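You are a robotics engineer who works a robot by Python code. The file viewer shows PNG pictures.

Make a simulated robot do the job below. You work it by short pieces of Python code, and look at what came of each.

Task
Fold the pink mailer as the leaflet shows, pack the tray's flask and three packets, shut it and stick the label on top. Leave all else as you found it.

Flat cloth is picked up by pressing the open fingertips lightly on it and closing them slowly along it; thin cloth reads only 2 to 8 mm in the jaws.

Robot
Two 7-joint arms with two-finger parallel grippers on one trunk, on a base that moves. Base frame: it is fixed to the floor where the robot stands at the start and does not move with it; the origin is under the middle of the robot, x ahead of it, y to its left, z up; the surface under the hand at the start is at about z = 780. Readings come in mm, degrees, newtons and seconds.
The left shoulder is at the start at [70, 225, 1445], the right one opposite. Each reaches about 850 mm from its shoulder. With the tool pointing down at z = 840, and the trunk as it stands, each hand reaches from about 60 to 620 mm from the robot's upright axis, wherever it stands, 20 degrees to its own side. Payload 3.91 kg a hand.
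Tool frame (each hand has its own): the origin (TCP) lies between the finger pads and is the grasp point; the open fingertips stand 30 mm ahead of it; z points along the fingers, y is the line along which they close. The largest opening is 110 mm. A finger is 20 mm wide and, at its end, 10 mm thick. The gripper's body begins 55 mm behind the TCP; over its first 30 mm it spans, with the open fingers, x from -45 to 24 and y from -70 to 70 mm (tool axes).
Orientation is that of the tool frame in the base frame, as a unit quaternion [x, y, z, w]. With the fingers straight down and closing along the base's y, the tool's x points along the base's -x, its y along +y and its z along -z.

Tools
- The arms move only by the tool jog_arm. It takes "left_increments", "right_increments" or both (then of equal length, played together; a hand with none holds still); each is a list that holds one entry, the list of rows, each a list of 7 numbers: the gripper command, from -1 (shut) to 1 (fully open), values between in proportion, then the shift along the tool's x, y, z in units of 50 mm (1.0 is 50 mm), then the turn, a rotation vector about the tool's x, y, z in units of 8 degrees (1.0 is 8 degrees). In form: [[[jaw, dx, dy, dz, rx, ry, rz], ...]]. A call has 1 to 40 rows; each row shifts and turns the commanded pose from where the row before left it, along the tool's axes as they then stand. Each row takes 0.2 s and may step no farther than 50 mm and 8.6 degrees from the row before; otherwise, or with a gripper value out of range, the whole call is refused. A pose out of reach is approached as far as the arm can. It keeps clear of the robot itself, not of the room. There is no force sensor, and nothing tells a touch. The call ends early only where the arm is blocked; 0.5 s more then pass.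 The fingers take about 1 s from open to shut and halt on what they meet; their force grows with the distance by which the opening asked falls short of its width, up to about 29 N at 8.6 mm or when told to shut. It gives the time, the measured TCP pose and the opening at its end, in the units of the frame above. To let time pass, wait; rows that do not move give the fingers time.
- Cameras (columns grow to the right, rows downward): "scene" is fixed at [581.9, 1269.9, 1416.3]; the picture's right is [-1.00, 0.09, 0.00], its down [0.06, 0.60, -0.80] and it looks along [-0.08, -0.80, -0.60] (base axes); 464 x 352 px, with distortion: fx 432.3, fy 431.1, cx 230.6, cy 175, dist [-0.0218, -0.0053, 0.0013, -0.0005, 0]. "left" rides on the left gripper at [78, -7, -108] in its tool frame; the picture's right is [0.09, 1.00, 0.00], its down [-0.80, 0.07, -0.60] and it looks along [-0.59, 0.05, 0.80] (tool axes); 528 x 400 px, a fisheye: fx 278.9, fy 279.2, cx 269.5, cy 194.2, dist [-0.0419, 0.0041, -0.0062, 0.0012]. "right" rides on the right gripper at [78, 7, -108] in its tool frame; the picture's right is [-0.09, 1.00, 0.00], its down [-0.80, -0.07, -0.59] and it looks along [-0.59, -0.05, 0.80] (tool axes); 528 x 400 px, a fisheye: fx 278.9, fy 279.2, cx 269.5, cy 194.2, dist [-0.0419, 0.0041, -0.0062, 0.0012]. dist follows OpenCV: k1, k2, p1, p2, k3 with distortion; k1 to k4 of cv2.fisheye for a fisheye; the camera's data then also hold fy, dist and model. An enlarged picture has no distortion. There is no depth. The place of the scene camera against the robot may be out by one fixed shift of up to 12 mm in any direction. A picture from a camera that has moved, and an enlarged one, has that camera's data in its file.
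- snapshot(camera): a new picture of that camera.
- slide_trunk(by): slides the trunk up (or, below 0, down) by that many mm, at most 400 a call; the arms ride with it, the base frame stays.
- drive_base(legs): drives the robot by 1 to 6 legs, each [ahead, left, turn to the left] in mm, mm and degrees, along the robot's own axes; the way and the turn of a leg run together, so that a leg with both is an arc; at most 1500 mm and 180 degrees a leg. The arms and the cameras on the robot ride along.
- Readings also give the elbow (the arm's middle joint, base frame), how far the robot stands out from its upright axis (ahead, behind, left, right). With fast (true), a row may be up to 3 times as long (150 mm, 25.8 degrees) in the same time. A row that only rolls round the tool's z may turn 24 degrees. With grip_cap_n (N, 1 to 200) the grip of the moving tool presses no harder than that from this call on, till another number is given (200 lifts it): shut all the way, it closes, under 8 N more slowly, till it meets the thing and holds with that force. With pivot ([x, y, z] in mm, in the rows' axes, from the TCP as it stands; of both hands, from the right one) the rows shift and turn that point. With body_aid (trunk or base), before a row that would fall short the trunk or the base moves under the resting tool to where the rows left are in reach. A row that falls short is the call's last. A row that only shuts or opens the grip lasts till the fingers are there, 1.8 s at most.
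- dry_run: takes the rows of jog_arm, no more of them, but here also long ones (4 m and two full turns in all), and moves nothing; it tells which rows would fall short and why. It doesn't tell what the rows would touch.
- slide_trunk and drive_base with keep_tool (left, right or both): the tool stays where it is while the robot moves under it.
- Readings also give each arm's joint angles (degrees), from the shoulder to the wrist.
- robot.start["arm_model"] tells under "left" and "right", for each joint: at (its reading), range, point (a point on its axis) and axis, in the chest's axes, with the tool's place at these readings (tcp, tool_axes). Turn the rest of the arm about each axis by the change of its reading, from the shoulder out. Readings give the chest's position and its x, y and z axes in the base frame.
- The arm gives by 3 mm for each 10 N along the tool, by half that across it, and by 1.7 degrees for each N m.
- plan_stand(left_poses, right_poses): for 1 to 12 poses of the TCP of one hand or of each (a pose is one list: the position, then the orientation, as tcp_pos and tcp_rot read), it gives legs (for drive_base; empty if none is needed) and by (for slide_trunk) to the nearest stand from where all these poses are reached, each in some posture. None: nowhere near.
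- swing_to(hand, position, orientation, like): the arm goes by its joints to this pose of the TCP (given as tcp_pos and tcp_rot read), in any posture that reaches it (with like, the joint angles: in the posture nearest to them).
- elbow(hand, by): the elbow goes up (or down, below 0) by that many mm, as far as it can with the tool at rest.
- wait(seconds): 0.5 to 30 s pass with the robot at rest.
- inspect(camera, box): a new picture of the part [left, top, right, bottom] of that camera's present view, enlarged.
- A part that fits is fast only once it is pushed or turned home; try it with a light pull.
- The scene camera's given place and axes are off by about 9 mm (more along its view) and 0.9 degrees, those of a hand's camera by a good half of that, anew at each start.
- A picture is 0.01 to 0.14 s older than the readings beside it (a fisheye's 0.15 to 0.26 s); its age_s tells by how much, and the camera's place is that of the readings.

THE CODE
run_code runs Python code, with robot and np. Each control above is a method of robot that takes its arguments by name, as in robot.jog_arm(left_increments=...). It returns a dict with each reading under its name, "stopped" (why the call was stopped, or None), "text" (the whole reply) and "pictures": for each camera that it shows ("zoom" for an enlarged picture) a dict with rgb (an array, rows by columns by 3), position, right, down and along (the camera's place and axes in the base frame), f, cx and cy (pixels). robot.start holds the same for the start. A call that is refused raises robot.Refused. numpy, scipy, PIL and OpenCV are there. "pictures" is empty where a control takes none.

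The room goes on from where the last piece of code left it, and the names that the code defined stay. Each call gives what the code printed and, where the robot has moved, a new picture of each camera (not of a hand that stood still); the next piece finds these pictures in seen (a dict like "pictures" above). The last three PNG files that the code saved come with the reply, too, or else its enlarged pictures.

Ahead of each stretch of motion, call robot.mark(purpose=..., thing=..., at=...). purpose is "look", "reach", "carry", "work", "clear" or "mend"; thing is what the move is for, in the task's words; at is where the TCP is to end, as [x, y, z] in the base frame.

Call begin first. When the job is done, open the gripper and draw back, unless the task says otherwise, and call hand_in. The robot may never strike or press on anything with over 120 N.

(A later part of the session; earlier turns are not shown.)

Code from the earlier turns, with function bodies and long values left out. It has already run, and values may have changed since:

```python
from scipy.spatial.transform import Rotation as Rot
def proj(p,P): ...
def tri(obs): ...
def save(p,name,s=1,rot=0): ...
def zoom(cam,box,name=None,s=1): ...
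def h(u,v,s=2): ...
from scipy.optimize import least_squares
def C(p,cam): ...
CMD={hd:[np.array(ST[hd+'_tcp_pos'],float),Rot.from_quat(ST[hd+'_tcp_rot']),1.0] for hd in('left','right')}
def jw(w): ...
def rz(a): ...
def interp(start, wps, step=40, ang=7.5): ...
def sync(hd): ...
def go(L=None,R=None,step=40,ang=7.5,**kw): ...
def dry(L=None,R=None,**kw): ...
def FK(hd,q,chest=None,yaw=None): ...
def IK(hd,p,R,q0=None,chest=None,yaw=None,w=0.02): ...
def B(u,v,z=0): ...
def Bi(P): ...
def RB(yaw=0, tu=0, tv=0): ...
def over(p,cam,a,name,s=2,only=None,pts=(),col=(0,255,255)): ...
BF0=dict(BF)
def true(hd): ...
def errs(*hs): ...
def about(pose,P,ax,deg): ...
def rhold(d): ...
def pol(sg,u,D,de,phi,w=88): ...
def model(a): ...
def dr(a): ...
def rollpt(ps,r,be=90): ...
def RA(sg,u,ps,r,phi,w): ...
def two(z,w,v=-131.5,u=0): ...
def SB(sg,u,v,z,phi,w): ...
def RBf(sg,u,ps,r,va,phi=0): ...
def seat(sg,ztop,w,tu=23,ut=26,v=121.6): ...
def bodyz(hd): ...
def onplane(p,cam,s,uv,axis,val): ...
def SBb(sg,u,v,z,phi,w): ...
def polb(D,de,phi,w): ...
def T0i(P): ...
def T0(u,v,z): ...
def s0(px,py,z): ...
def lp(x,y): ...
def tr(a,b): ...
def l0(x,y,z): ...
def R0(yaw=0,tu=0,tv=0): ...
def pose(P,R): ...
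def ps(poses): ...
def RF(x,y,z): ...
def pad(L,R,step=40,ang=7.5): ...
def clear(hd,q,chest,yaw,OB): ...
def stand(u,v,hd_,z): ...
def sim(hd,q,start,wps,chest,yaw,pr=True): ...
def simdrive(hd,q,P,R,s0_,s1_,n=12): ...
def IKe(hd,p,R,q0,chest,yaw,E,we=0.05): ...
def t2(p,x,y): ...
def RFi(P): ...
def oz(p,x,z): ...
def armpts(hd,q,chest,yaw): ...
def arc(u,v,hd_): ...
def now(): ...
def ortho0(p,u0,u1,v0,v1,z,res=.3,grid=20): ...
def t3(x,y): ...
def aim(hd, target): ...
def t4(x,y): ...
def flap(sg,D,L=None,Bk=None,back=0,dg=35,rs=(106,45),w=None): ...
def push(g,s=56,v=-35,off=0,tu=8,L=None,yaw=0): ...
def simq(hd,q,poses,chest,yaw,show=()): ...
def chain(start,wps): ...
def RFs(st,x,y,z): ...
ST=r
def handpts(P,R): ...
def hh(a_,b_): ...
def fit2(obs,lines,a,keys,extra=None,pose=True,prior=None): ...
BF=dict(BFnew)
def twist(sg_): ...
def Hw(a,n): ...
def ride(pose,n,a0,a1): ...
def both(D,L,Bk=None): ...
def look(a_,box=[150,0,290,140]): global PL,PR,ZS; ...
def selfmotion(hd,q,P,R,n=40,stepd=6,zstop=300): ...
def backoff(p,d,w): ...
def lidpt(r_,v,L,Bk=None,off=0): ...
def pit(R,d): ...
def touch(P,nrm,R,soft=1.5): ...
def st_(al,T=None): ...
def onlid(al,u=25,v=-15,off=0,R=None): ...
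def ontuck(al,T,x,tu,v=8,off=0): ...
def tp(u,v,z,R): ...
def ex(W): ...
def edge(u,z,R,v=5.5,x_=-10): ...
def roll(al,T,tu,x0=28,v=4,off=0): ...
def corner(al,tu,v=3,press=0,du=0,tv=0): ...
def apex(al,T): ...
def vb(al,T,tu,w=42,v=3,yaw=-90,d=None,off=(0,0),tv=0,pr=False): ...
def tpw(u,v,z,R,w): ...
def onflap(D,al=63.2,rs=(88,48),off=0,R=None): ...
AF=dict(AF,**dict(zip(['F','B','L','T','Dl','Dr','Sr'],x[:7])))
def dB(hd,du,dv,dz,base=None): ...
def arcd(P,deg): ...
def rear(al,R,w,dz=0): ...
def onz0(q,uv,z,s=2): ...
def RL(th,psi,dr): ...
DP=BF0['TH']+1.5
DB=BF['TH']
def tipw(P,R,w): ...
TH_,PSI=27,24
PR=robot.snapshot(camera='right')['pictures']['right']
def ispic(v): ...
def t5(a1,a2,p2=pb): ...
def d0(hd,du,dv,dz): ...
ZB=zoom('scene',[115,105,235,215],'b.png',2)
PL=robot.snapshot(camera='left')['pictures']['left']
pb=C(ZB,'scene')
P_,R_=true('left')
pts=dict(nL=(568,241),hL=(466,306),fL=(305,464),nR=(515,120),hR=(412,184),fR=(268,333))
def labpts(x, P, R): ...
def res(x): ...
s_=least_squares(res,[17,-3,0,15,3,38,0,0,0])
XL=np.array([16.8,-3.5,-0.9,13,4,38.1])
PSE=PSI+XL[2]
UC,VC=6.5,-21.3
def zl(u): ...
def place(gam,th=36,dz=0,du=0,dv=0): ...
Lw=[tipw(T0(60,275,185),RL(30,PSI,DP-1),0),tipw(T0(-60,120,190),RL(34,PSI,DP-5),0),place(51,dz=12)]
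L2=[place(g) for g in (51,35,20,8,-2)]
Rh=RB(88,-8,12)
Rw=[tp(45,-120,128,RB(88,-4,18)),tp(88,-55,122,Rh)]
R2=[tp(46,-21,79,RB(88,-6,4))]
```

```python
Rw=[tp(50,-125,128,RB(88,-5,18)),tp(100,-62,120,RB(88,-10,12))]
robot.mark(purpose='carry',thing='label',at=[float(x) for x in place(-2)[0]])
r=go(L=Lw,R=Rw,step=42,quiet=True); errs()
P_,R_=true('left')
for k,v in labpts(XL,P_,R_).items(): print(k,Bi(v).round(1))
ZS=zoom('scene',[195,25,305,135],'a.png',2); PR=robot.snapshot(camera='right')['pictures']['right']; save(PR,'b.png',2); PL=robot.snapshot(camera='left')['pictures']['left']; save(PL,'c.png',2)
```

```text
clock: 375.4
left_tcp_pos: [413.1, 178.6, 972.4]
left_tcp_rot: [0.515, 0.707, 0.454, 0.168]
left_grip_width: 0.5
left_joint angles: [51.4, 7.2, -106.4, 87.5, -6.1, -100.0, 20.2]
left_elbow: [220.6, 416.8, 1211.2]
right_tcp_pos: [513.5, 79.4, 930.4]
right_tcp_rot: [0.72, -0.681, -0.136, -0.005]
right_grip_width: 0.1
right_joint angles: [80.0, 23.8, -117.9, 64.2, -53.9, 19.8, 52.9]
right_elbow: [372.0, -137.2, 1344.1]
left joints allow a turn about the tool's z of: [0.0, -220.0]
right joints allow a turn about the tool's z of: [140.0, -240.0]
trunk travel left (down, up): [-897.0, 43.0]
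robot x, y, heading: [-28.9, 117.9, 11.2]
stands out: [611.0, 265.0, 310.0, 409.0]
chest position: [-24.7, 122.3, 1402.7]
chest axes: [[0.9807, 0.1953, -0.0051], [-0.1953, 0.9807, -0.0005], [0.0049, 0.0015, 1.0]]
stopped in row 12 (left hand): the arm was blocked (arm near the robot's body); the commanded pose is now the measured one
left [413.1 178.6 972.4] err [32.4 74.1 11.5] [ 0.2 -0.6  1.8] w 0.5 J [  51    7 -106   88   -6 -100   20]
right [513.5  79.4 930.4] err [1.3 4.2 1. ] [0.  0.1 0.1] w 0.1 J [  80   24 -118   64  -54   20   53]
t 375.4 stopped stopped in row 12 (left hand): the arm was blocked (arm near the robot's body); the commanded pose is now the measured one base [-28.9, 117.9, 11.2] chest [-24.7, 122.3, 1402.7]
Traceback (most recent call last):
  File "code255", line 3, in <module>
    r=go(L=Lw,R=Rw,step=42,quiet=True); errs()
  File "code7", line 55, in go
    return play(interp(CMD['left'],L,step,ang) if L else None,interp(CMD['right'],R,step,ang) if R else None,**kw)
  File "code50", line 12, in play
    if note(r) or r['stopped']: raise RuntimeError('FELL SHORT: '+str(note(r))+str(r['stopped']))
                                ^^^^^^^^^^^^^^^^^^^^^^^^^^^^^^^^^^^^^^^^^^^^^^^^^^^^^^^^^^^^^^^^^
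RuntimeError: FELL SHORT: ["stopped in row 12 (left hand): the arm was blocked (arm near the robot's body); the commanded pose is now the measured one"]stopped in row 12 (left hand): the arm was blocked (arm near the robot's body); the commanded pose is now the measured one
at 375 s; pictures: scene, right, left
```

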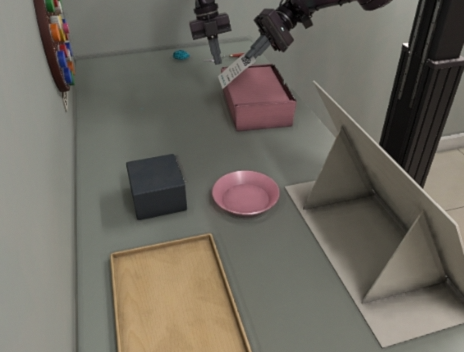

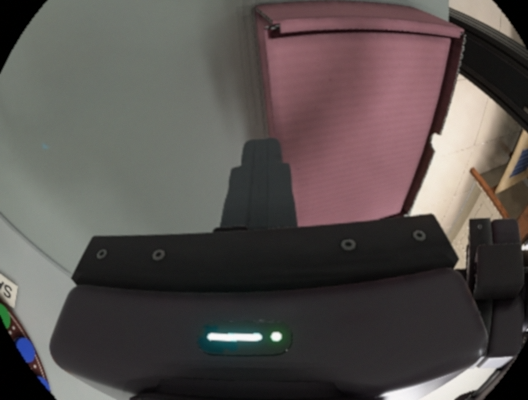

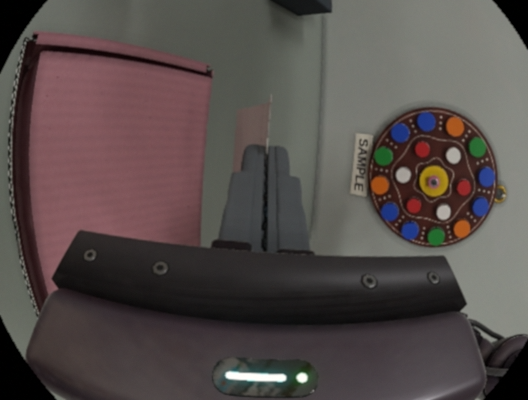

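```python
for hd in ('left','right'): sync(hd)
print(ST['left_joint angles'],T0i(ST['left_elbow']).round(),T0i(ST['chest position']).round())
P0,Q0,J0=FK('left',np.array(ST['left_joint angles']),*now()); print([RFi(j).round() for j in J0],RFi(P0).round())
for d in [(0,-20,0),(-20,0,0),(0,0,-20),(0,20,0),(20,0,0),(-30,-74,-12),(-58,-72,-85)]:
    print(d,dry(L=[dB('left',*d)])['text'][:230])
Rz=lambda a:(CMD['left'][0],CMD['left'][1]*Rot.from_rotvec([0,0,np.radians(a)]),-1)
for a in (5,-5): print(a,dry(L=[Rz(a)])['text'][:230])
def pl(w): return [float(x) for x in w[0]]+[float(x) for x in w[1].as_quat()]
print(robot.plan_stand(left_poses=[pl(place(51,dz=12)),pl(place(-2))],right_poses=[pl(tp(46,-21,79,RB(88,-6,4)))])['text'])
```

```text
[51.4, 7.2, -106.4, 87.5, -6.1, -100.0, 20.2] [-274.  308.  430.] [-569.   62.  622.]
[array([  71.,  157., 1403.]), array([  71.,  227., 1403.]), array([ 141.,  239., 1348.]), array([ 302.,  246., 1212.]), array([ 304.,  -20., 1108.]), array([ 296.,  -88., 1078.]), array([ 339.,  -70., 1049.])] [445. -27. 976.]
(0, -20, 0) every row is in reach
(-20, 0, 0) every row is in reach
(0, 0, -20) every row is in reach
(0, 20, 0) every row is in reach
(20, 0, 0) every row is in reach
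(-30, -74, -12) every row is in reach
(-58, -72, -85) every row is in reach
5 every row is in reach
-5 every row is in reach
legs: [[-75.0, -75.0, 0.0], [0.0, 0.0, 15.0]]
by: -100.0
at 375 s; pictures: scene
```

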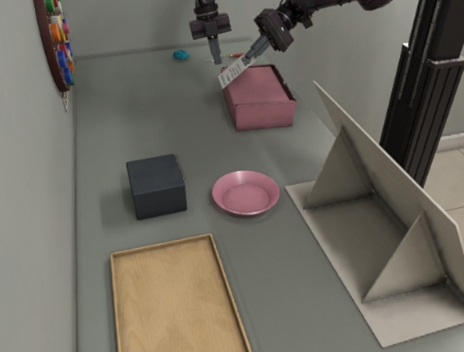

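```python
def camgap(q,chest,yaw):
    P,Q,J=FK('left',q,chest,yaw); c=P+Q.apply([78,-7,-108]); a,b=J[3],J[5]; t=np.clip((c-a)@(b-a)/((b-a)@(b-a)),0,1); return np.linalg.norm(c-a-t*(b-a))
ch,yw=now(); print('now',camgap(np.array(ST['left_joint angles']),ch,yw))
for da,dl,dt,dz in [(0,0,0,0),(-75,-75,15,-100),(-75,-75,0,0),(-60,-120,0,0),(-100,-100,0,0),(-110,-60,0,0),(-90,-100,10,0),(-130,-80,0,-40)]:
    ql=np.array(ST['left_joint angles']); qr=np.array(ST['right_joint angles'])
    for f in np.linspace(0,1,8)[1:]:
        c2=ch+rz(yw).apply([da*f,dl*f,dz*f]); y2=yw+dt*f
        ql,e1,_=IK('left',*CMD['left'][:2],ql,c2,y2); qr,e2,_=IK('right',*CMD['right'][:2],qr,c2,y2)
    er=T0i(FK('right',qr,c2,y2)[2][3]); gs=[]; em=max(e1,e2)
    for p,R,j in interp(CMD['left'],[place(51,dz=12),place(20),place(-2)]):
        ql,e1,_=IK('left',p,R,ql,c2,y2); gs.append(camgap(ql,c2,y2)); em=max(em,e1)
    q2=qr
    for p,R,j in interp(CMD['right'],[tp(46,-21,79,RB(88,-6,4)),tp(-32,-21,77,RB(88,0,4))]): q2,e2,_=IK('right',p,R,q2,c2,y2); em=max(em,e2)
    print((da,dl,dt,dz),'gap',round(min(gs)),'L',ql.round(),'R',qr.round(),'elbR',er.round(),T0i(FK('right',q2,c2,y2)[2][3]).round(),'err',round(em,1))
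```

```text
now 80.13627428793254
(0, 0, 0, 0) gap 78 L [  41.   -9. -117.   66.   -3.  -96.   27.] R [  80.   23. -118.   63.  -54.   21.   52.] elbR [-221. -260.  562.] [-231. -269.  538.] err 0.0
(-75, -75, 15, -100) gap 81 L [  54.   -4. -109.   83.   -9.  -92.   16.] R [  90.   35. -114.   68.  -63.   24.   59.] elbR [-228. -295.  514.] [-229. -293.  497.] err 0.0
(-75, -75, 0, 0) gap 88 L [  48.    3. -116.   73.   -3.  -89.   25.] R [  74.   -7. -140.   20.  -47.   51.   59.] elbR [-294. -184.  527.] [-281. -240.  552.] err 0.0
(-60, -120, 0, 0) gap 88 L [  51.   10. -120.   82.   -2.  -90.   29.] R [  74.  -10. -136.   21.  -49.   46.   60.] elbR [-281. -212.  529.] [-269. -253.  544.] err 0.0
(-100, -100, 0, 0) gap 92 L [  50.    7. -115.   74.   -3.  -85.   25.] R [  73.  -11. -145.   15.  -40.   54.   66.] elbR [-325. -194.  520.] [-308. -227.  552.] err 10.7
(-110, -60, 0, 0) gap 92 L [  48.   -0. -112.   65.   -3.  -84.   22.] R [  73.   -7. -145.   15.  -40.   55.   63.] elbR [-331. -172.  519.] [-315. -216.  558.] err 11.5
(-90, -100, 10, 0) gap 95 L [  50.   -3. -119.   68.   -3.  -81.   23.] R [  76.    9. -124.   33.  -54.   36.   54.] elbR [-262. -223.  541.] [-262. -259.  538.] err 0.0
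(-130, -80, 0, -40) gap 89 L [  52.    6. -108.   75.   -5.  -86.   20.] R [  77.   -9. -145.   16.  -41.   56.   65.] elbR [-345. -185.  501.] [-332. -223.  539.] err 15.1
at 375 s; pictures: none, as the robot has not moved
```

```python
leg=arc(-643,-52,7); print(leg)
robot.mark(purpose='carry',thing='label',at=[float(x) for x in place(-2)[0]])
r=robot.drive_base(legs=[leg],keep_tool='both'); ST=r
for hd in ('left','right'): sync(hd)
print(r['stopped'],r['robot x, y, heading'],ST['left_joint angles'],ST['right_joint angles'],T0i(ST['right_elbow']).round(),ST['left_grip_width'])
errs()
PR=robot.snapshot(camera='right')['pictures']['right']; PL=robot.snapshot(camera='left')['pictures']['left']; ZS=zoom('scene',[195,25,305,135])
a_=dict(AF,L=180-AF['B']+2.2)
over(ZS,'scene',a_,'a.png',2,only=['F','B','Sl','L']); over(PR,'right',a_,'b.png',2,only=['F','L','Rr','Rl']); over(PL,'left',a_,'c.png',2,only=['F','L','Rr','Rl'])
```

```text
[-76.87246809222212, -105.67766798495644, 6.1894341241566515]
None [-80.6, -2.7, 17.5] [58.8, 16.7, -107.8, 88.1, -8.0, -84.8, 18.5] [76.3, 5.2, -120.5, 34.8, -55.9, 31.6, 53.7] [-260. -239.  539.] 0.5
left at [ 14.   42.9 192.5] err [0.9 1.4 0.9] [-0.   0.1 -0.1] read err [0. 0. 0.] w 0.5
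right at [105.5 -63.7 150. ] err [-0.7 -0.4  1.5] [-0.  -0.  -0.1] read err [0. 0. 0.] w 0.1
at 379 s; pictures: scene, a.png, b.png, c.png
```

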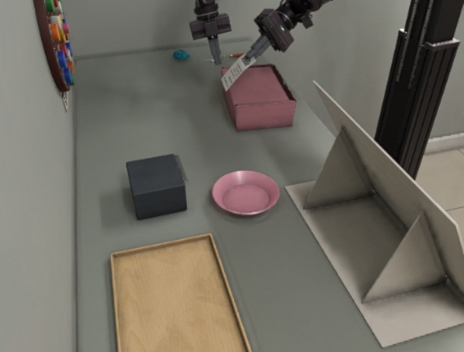

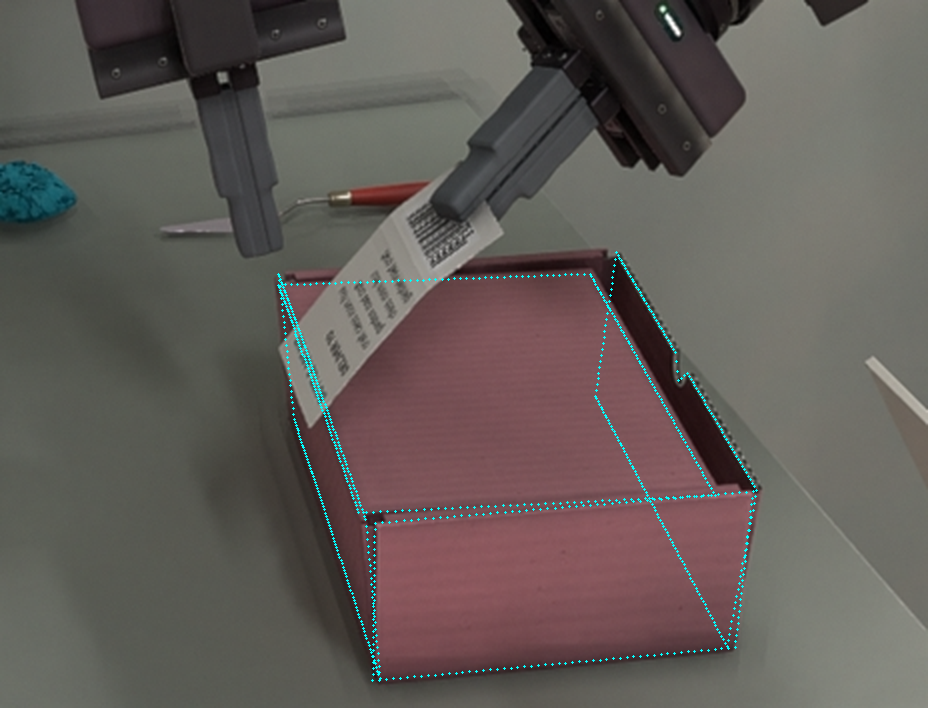

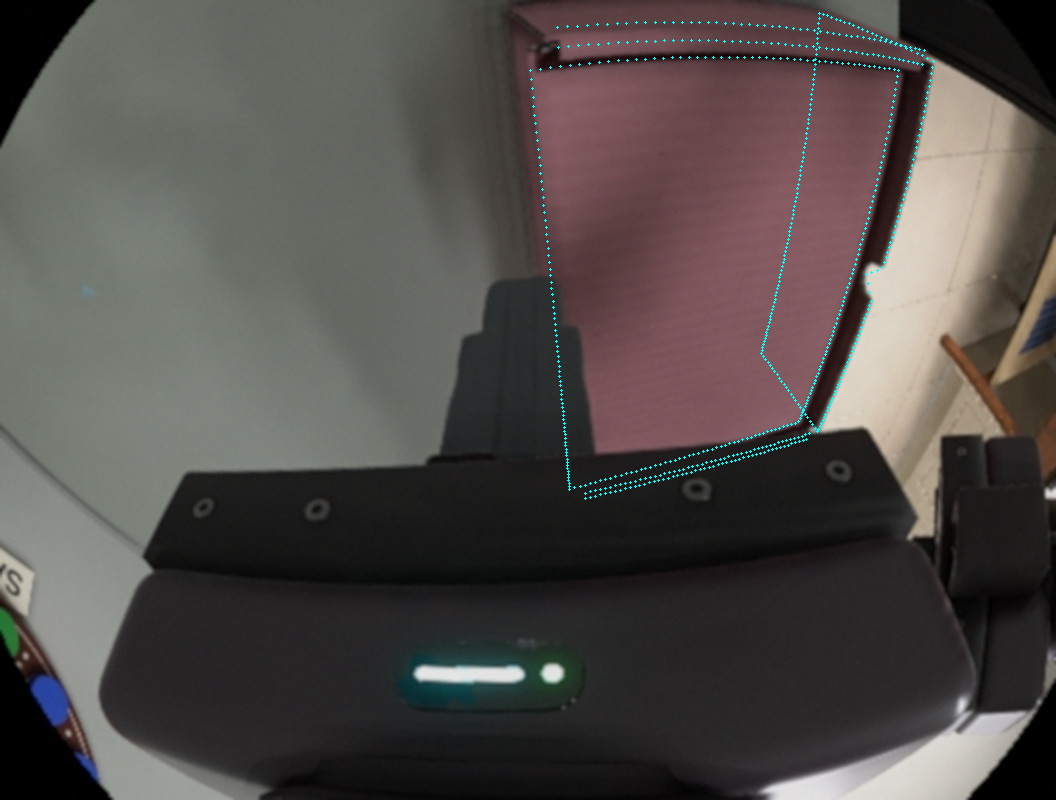

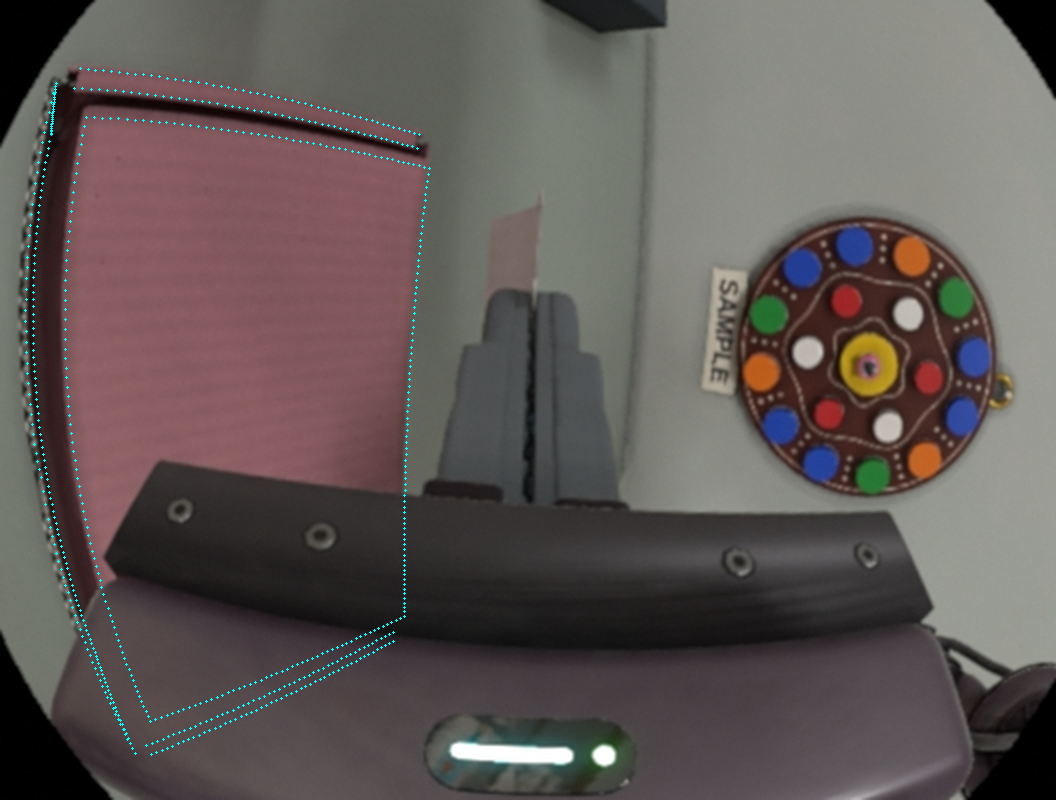

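```python
w=[place(54,dz=13)]
r=go(L=w,step=30,quiet=True); errs(); print(ST['left_joint angles'])
P_,R_=true('left')
ZS=zoom('scene',[205,35,285,105],'a.png',2); PR=robot.snapshot(camera='right')['pictures']['right']; save(PR,'b.png',2); PL=robot.snapshot(camera='left')['pictures']['left']; save(PL,'c.png',2)
for k,v in labpts(XL,P_,R_).items(): print(k,Bi(v).round(1),((proj(C(ZS,'scene'),v)[0]+.5)*2).round(),((proj(C(PR,'right'),v)[0]+.5)*2).round(),((proj(C(PL,'left'),v)[0]+.5)*2).round())
```

```text
left at [-21.6 -31.3 186.8] err [-0.9 -1.7  3. ] [0.2 0.2 0.1] read err [-1.7 -2.3  0.2] w 0.5
right at [105.1 -65.4 151. ] err [-1.1 -2.1  2.5] [ 0.1 -0.  -0.1] read err [-0.1 -0.9  2.3] w 0.1
[54.9, 7.5, -108.9, 85.6, -7.5, -90.7, 18.7]
nL [-12.9  15.2 180.7] [645. 164.] [866. 508.] [548. 190.]
nR [-12.8 -61.2 180.3] [585.  62.] [952. 370.] [522. 491.]
hL [ 17.8  15.3 158.2] [532. 251.] [778. 483.] [542. 205.]
hR [ 18.  -61.1 157.9] [478. 146.] [839. 334.] [521. 444.]
gL [ 42.8  15.5 129.4] [441. 356.] [693. 440.] [516. 213.]
gR [ 42.9 -60.9 129. ] [392. 247.] [721. 284.] [499. 412.]
fL [65.6 15.7 98.9] [360. 463.] [616. 396.] [491. 218.]
fR [ 65.7 -60.7  98.5] [315. 351.] [617. 240.] [478. 388.]
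at 380 s; pictures: scene, left, a.png, b.png, c.png
```

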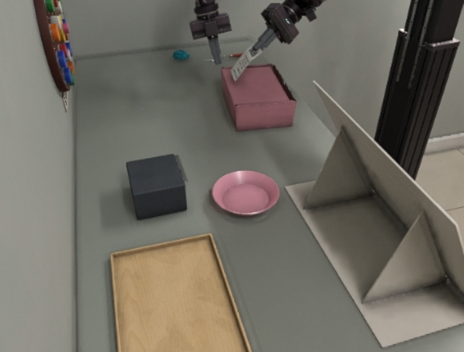

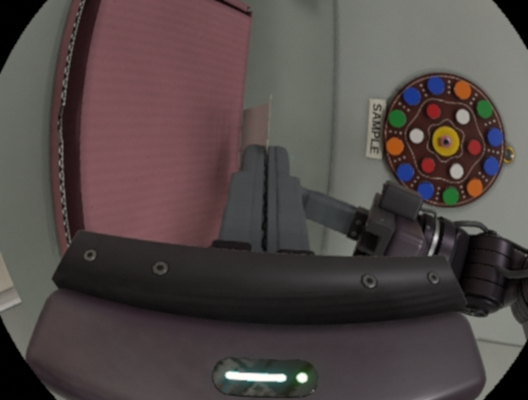

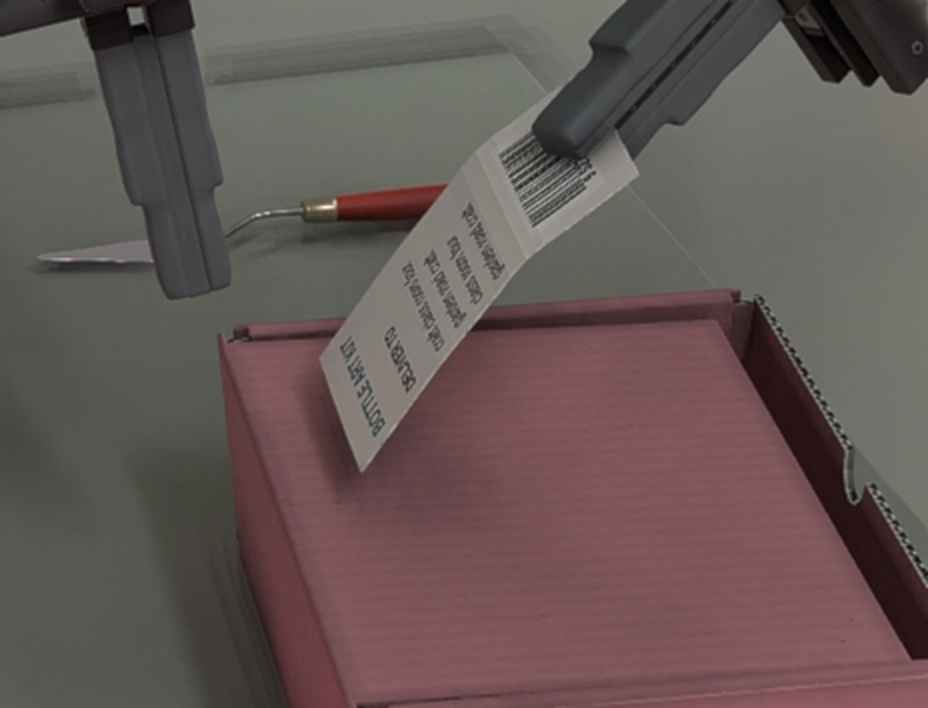

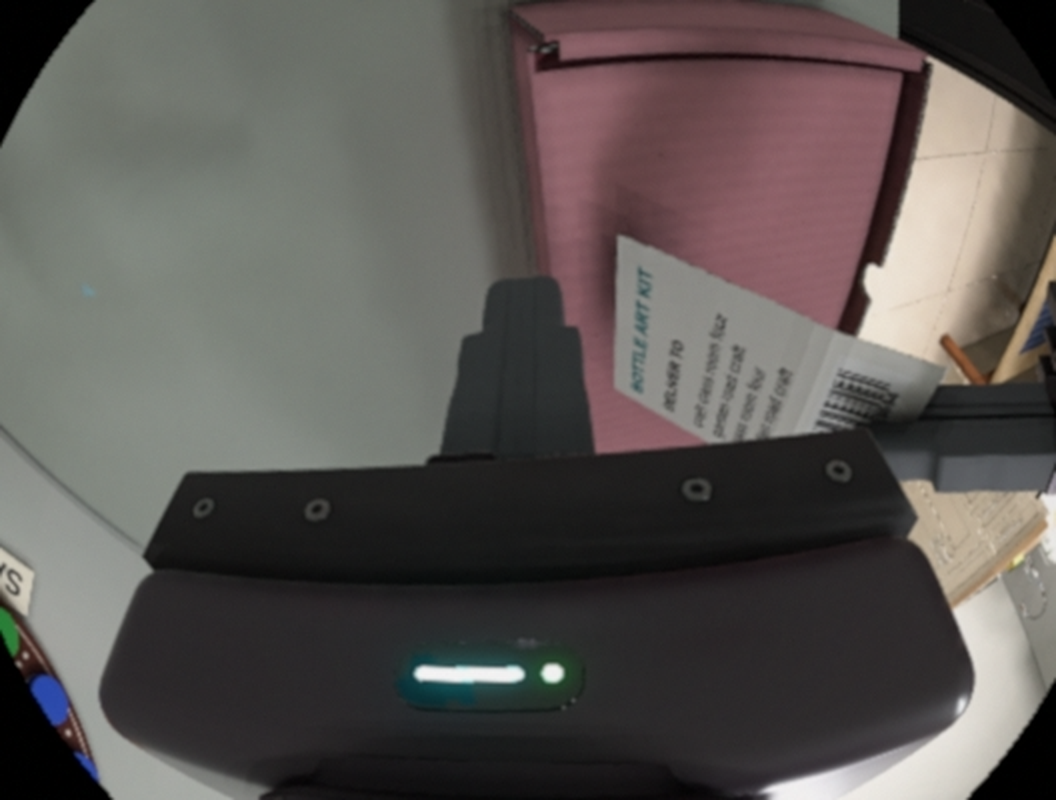

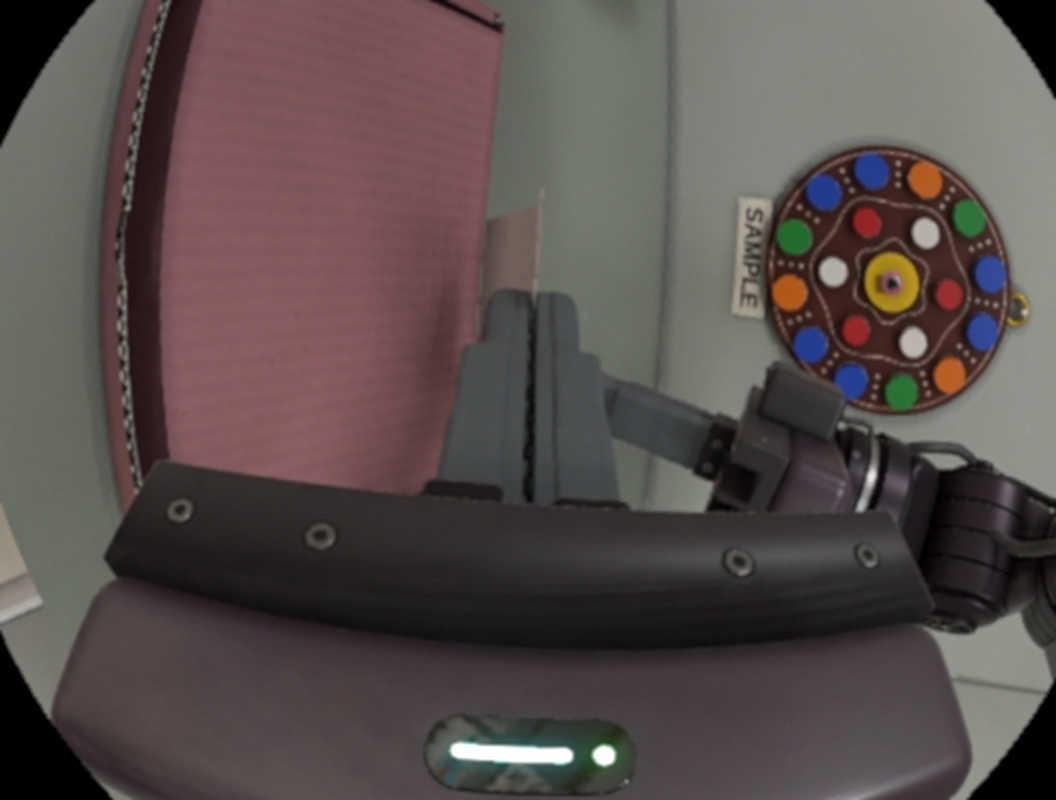

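```python
pa=C(PR,'right'); pb=C(ZS,'scene')
def t6(a1,a2):
    X,e=tri([(pa,*h(*a1,2)),(pb,*h(*a2,2))]); return Bi(X).round(1),round(e[0],1)
print('fR',t6((619,235),(319,358)),'fL',t6((614,387),(362,473)),'hR',t6((835,331),(477,153)))
print('lid front R',t6((901,72),(717,321)),'rim front R outer',t6((922,50),(738,290)),'rim back R inner',t6((560,60),(250,337)),'notch',t6((868,281),(853,497)))
print('lid edges, right cam:',[onplane(PR,'right',2,uv,2,z).round(1) for uv,z in [((533,150),80),((545,270),80),((888,150),75.3),((860,280),75.3),((700,59),78)]])
print('lid edges, left cam:',[onplane(PL,'left',2,uv,2,z).round(1) for uv,z in [((499,80),80),((487,200),80),((185,60),75.3),((162,250),75.3),((166,440),75.3),((470,14),80)]])
```

```text
fR (array([ 64.2, -60.7,  96.1]), np.float64(0.2)) fL (array([64.9, 14.7, 95.1]), np.float64(0.3)) hR (array([ 18. , -60.4, 155.9]), np.float64(0.2))
lid front R (array([ -70.5, -114.7,   73.7]), np.float64(0.1)) rim front R outer (array([ -79.8, -127.8,   77. ]), np.float64(0.9)) rim back R inner (array([  76.1, -117.6,   78.4]), np.float64(0.4)) notch (array([-84.2,   2.7,  70.8]), np.float64(1.4))
lid edges, right cam: [array([ 87. , -88.4,  80. ]), array([ 87.1, -40. ,  80. ]), array([-69.6, -76.9,  75.3]), array([-74.7,  -2.4,  75.3]), array([  29.1, -114.9,   78. ])]
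lid edges, left cam: [array([84.3, 89.8, 80. ]), array([84.5, 26.3, 80. ]), array([-72.1,  62.1,  75.3]), array([-70.9,  -1.8,  75.3]), array([-71.6, -64.2,  75.3]), array([ 57.2, 118. ,  80. ])]
at 380 s; pictures: none, as the robot has not moved
```

```python
kw=dict(dz=-2,du=.5,dv=2)
w=[place(53,**kw)+(2,)]+[place(g,**kw)+(1,) for g in (43,32,21,11,3)]+[place(-1.5,**kw)+(2,)]
Rw=[(CMD['right'][0],CMD['right'][1],-1,3),tp(62,-28,104,RB(88,-8,6))+(6,)]
robot.mark(purpose='carry',thing='label',at=[float(x) for x in w[-1][0]])
r=go(L=w,R=Rw,quiet=True); errs(); print(ST['left_joint angles'])
ZS=zoom('scene',[210,45,290,115],'a.png',2); PR=robot.snapshot(camera='right')['pictures']['right']; save(PR,'b.png',2); PL=robot.snapshot(camera='left')['pictures']['left']; save(PL,'c.png',2)
```

```text
left at [-51.5 -28.  105.3] err [ 0.1 -0.5  0.1] [ 0.1  0.2 -0. ] read err [-0.6 -0.9  0.8] w 0.5
right at [ 64.3 -33.  136. ] err [-1.9 -1.9  2.5] [ 0.3 -0.1 -0. ] read err [-1.2 -1.3  2.7] w 0.1
[51.1, 2.5, -119.9, 75.0, -2.9, -86.2, 25.5]
at 383 s; pictures: scene, right, left, a.png, b.png, c.png
```

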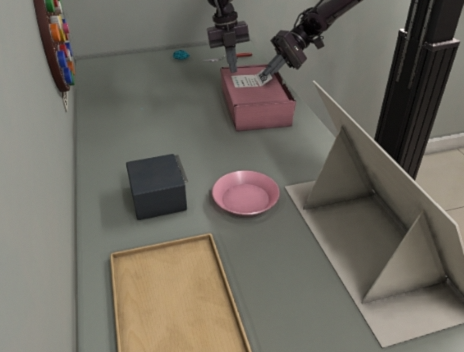

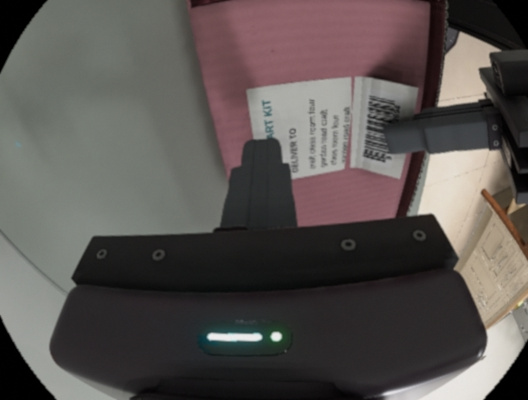

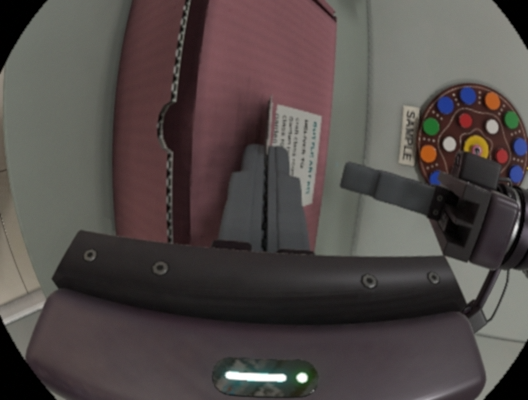

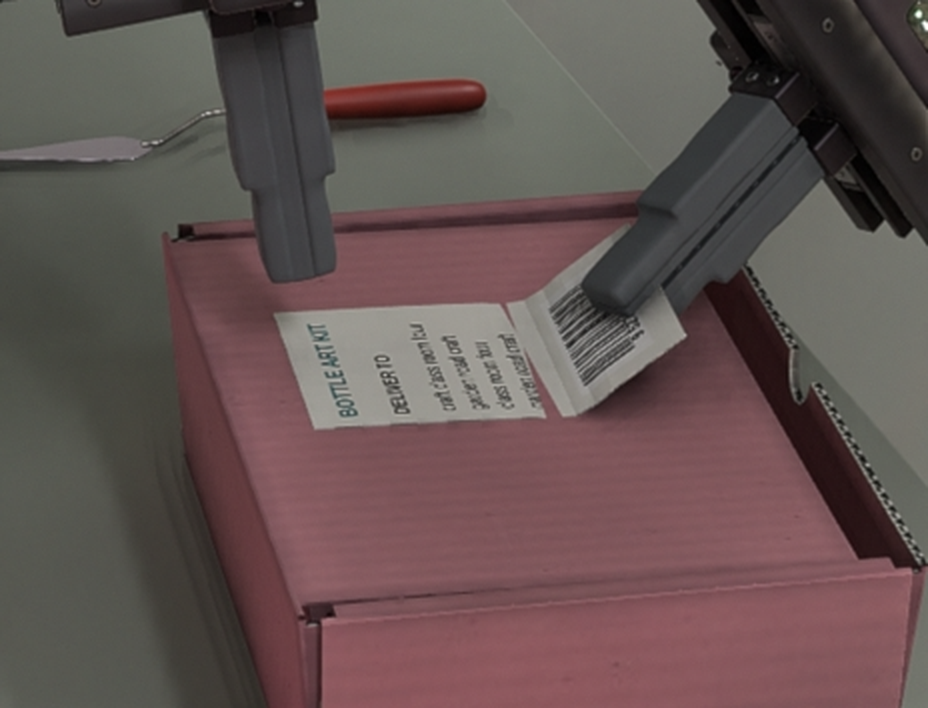

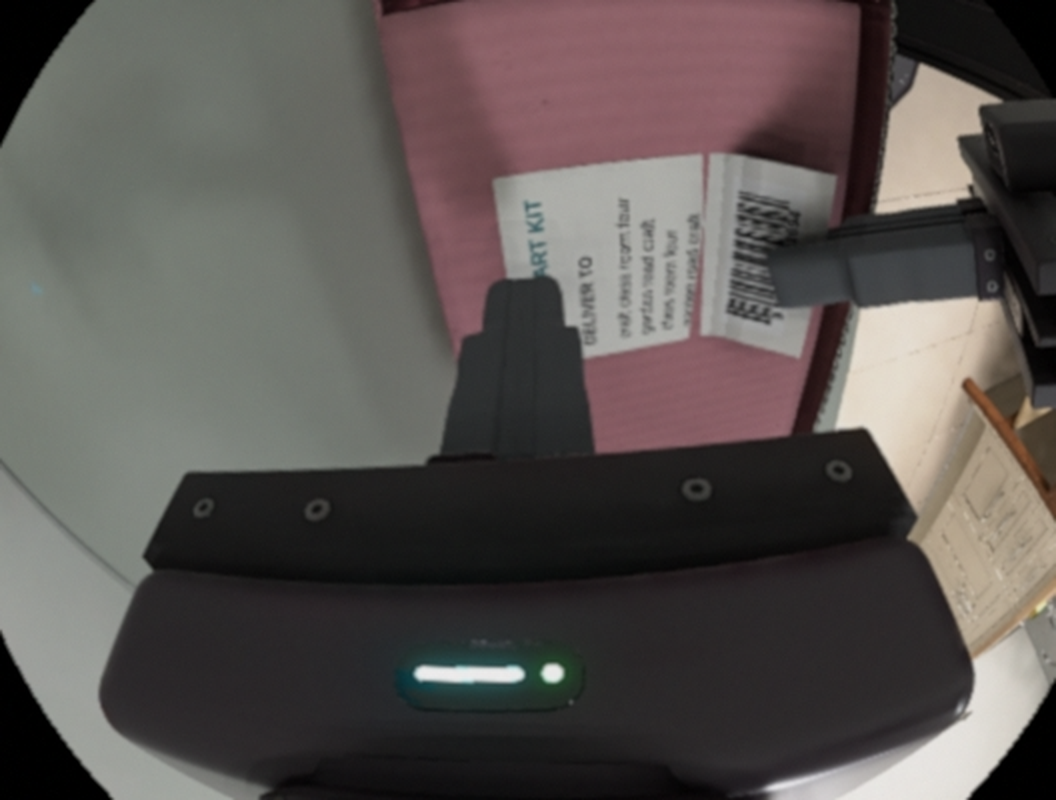

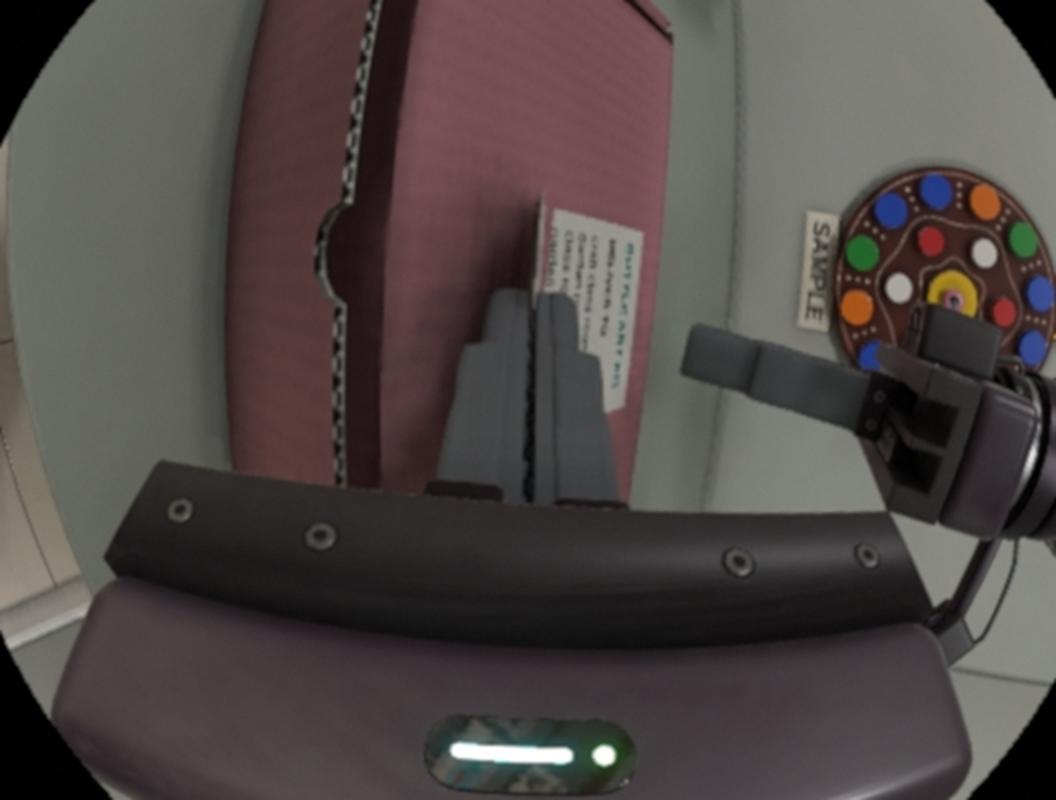

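```python
print([onplane(PR,'right',2,uv,2,z).round(1) for uv,z in [((494,179),80),((727,153),77.3),((719,336),77.3),((857,8),75),((384,16),81),((445,300),81),((815,330),75)]])
print([onplane(ZS,'scene',2,uv,2,z).round(1) for uv,z in [((275,314),79),((315,430),79),((575,416),76.3),((172,245),80),((300,612),80)]])
Rp=RB(88,-4,2)
Rw=[tp(48,-19.5,88,Rp)+(1,),tp(47,-19.5,75.5,Rp)+(3,)]
print(hh([CMD['left']],Rw))
robot.mark(purpose='work',thing='label',at=[float(x) for x in Rw[-1][0]])
r=go(R=Rw,quiet=True); errs()
P_,R_=true('right'); print(Bi(P_+R_.apply([0,0,30])).round(1))
ZS=zoom('scene',[210,45,290,115],'a.png',2); PR=robot.snapshot(camera='right')['pictures']['right']; save(PR,'b.png',2)
```

```text
[array([ 62.7, -60. ,  80. ]), array([-13.6, -58.9,  77.3]), array([-15.9,  18. ,  77.3]), array([ -67.6, -114.8,   75. ]), array([  84.7, -116. ,   81. ]), array([ 85.1, -21.6,  81. ]), array([-66.3,  26. ,  75. ])]
[array([ 63., -58.,  79.]), array([64.2, 18.2, 79. ]), array([-11.6,  16.8,  76.3]), array([  86.4, -108.9,   80. ]), array([ 86.6, 123. ,  80. ])]
[32, 31]
left at [-51.5 -27.5 105.5] err [0.1 0.1 0.2] [0.2 0.2 0. ] read err [-0.4 -0.5  1. ] w 0.5
right at [ 47.6 -22.7 110.6] err [-1.5 -2.2  5.2] [ 0.3 -0.3 -0.3] read err [-1.3 -2.7  4.9] w 0.1
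[ 45.6 -21.5  80.7]
at 384 s; pictures: scene, right, a.png, b.png
```

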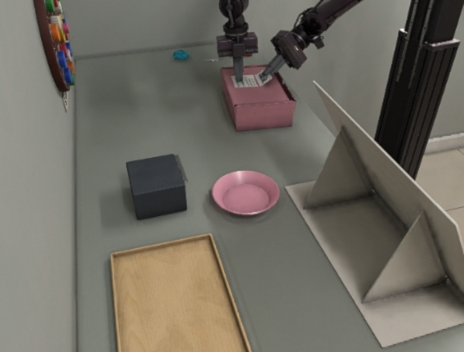

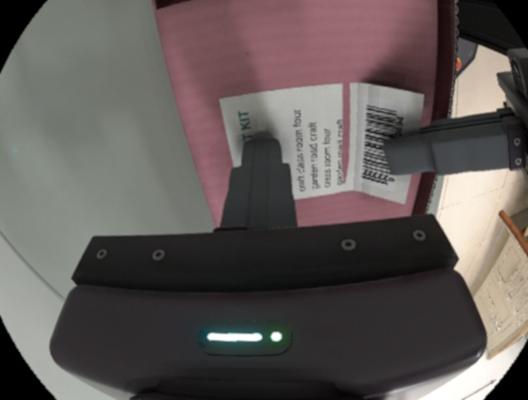

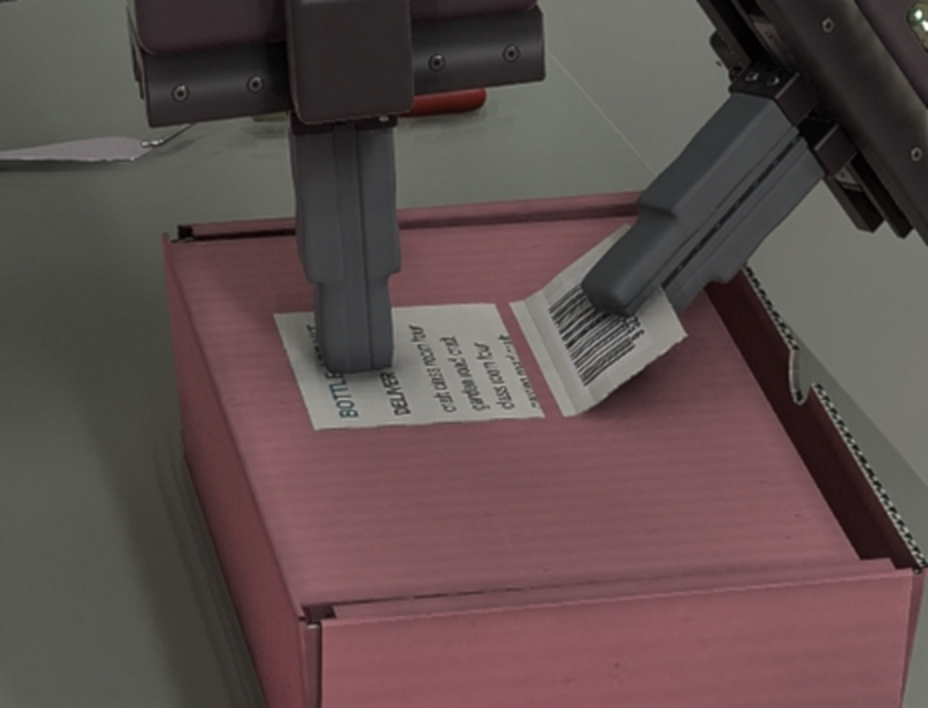

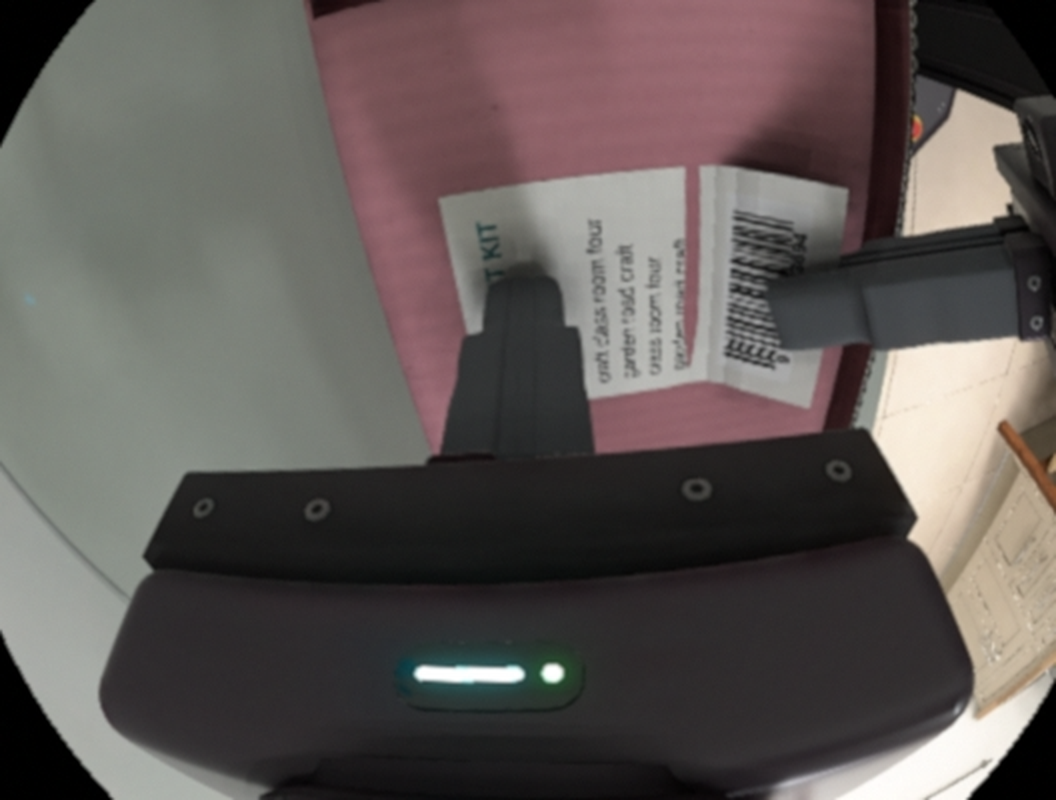

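```python
Rl_=CMD['left'][1]; e1=rz(BF['TH']).apply([np.cos(np.radians(36)),0,-np.sin(np.radians(36))]); nn=Rl_.apply([0,1,0]); p0=CMD['left'][0]
w=[(p0,Rl_,jw(7),1)]
robot.mark(purpose='clear',thing='label',at=[float(x) for x in p0-60*e1+8*nn])
r=go(L=w,quiet=True); print(ST['left_grip_width'])
r=go(L=[(p0-14*e1+1*nn,Rl_,jw(7),2),(p0-30*e1+2*nn,Rl_,jw(14),1),(p0-62*e1+8*nn+rz(BF['TH']).apply([0,15,0]),Rl_,jw(40),1)],quiet=True); errs()
ZS=zoom('scene',[210,45,290,115],'a.png',2); PR=robot.snapshot(camera='right')['pictures']['right']; save(PR,'b.png',2); PL=robot.snapshot(camera='left')['pictures']['left']; save(PL,'c.png',2)
```

```text
6.9
left at [-96.6 -12.1 150. ] err [0.4 0.4 1.8] [-0.1 -0.1  0.1] read err [ 0.9 -1.   1. ] w 39.8
right at [ 43.9 -23.7 109.4] err [-5.2 -3.2  4. ] [ 0.4  0.  -0.2] read err [-3.3 -2.4  4.5] w 0.1
at 386 s; pictures: scene, left, a.png, b.png, c.png
```

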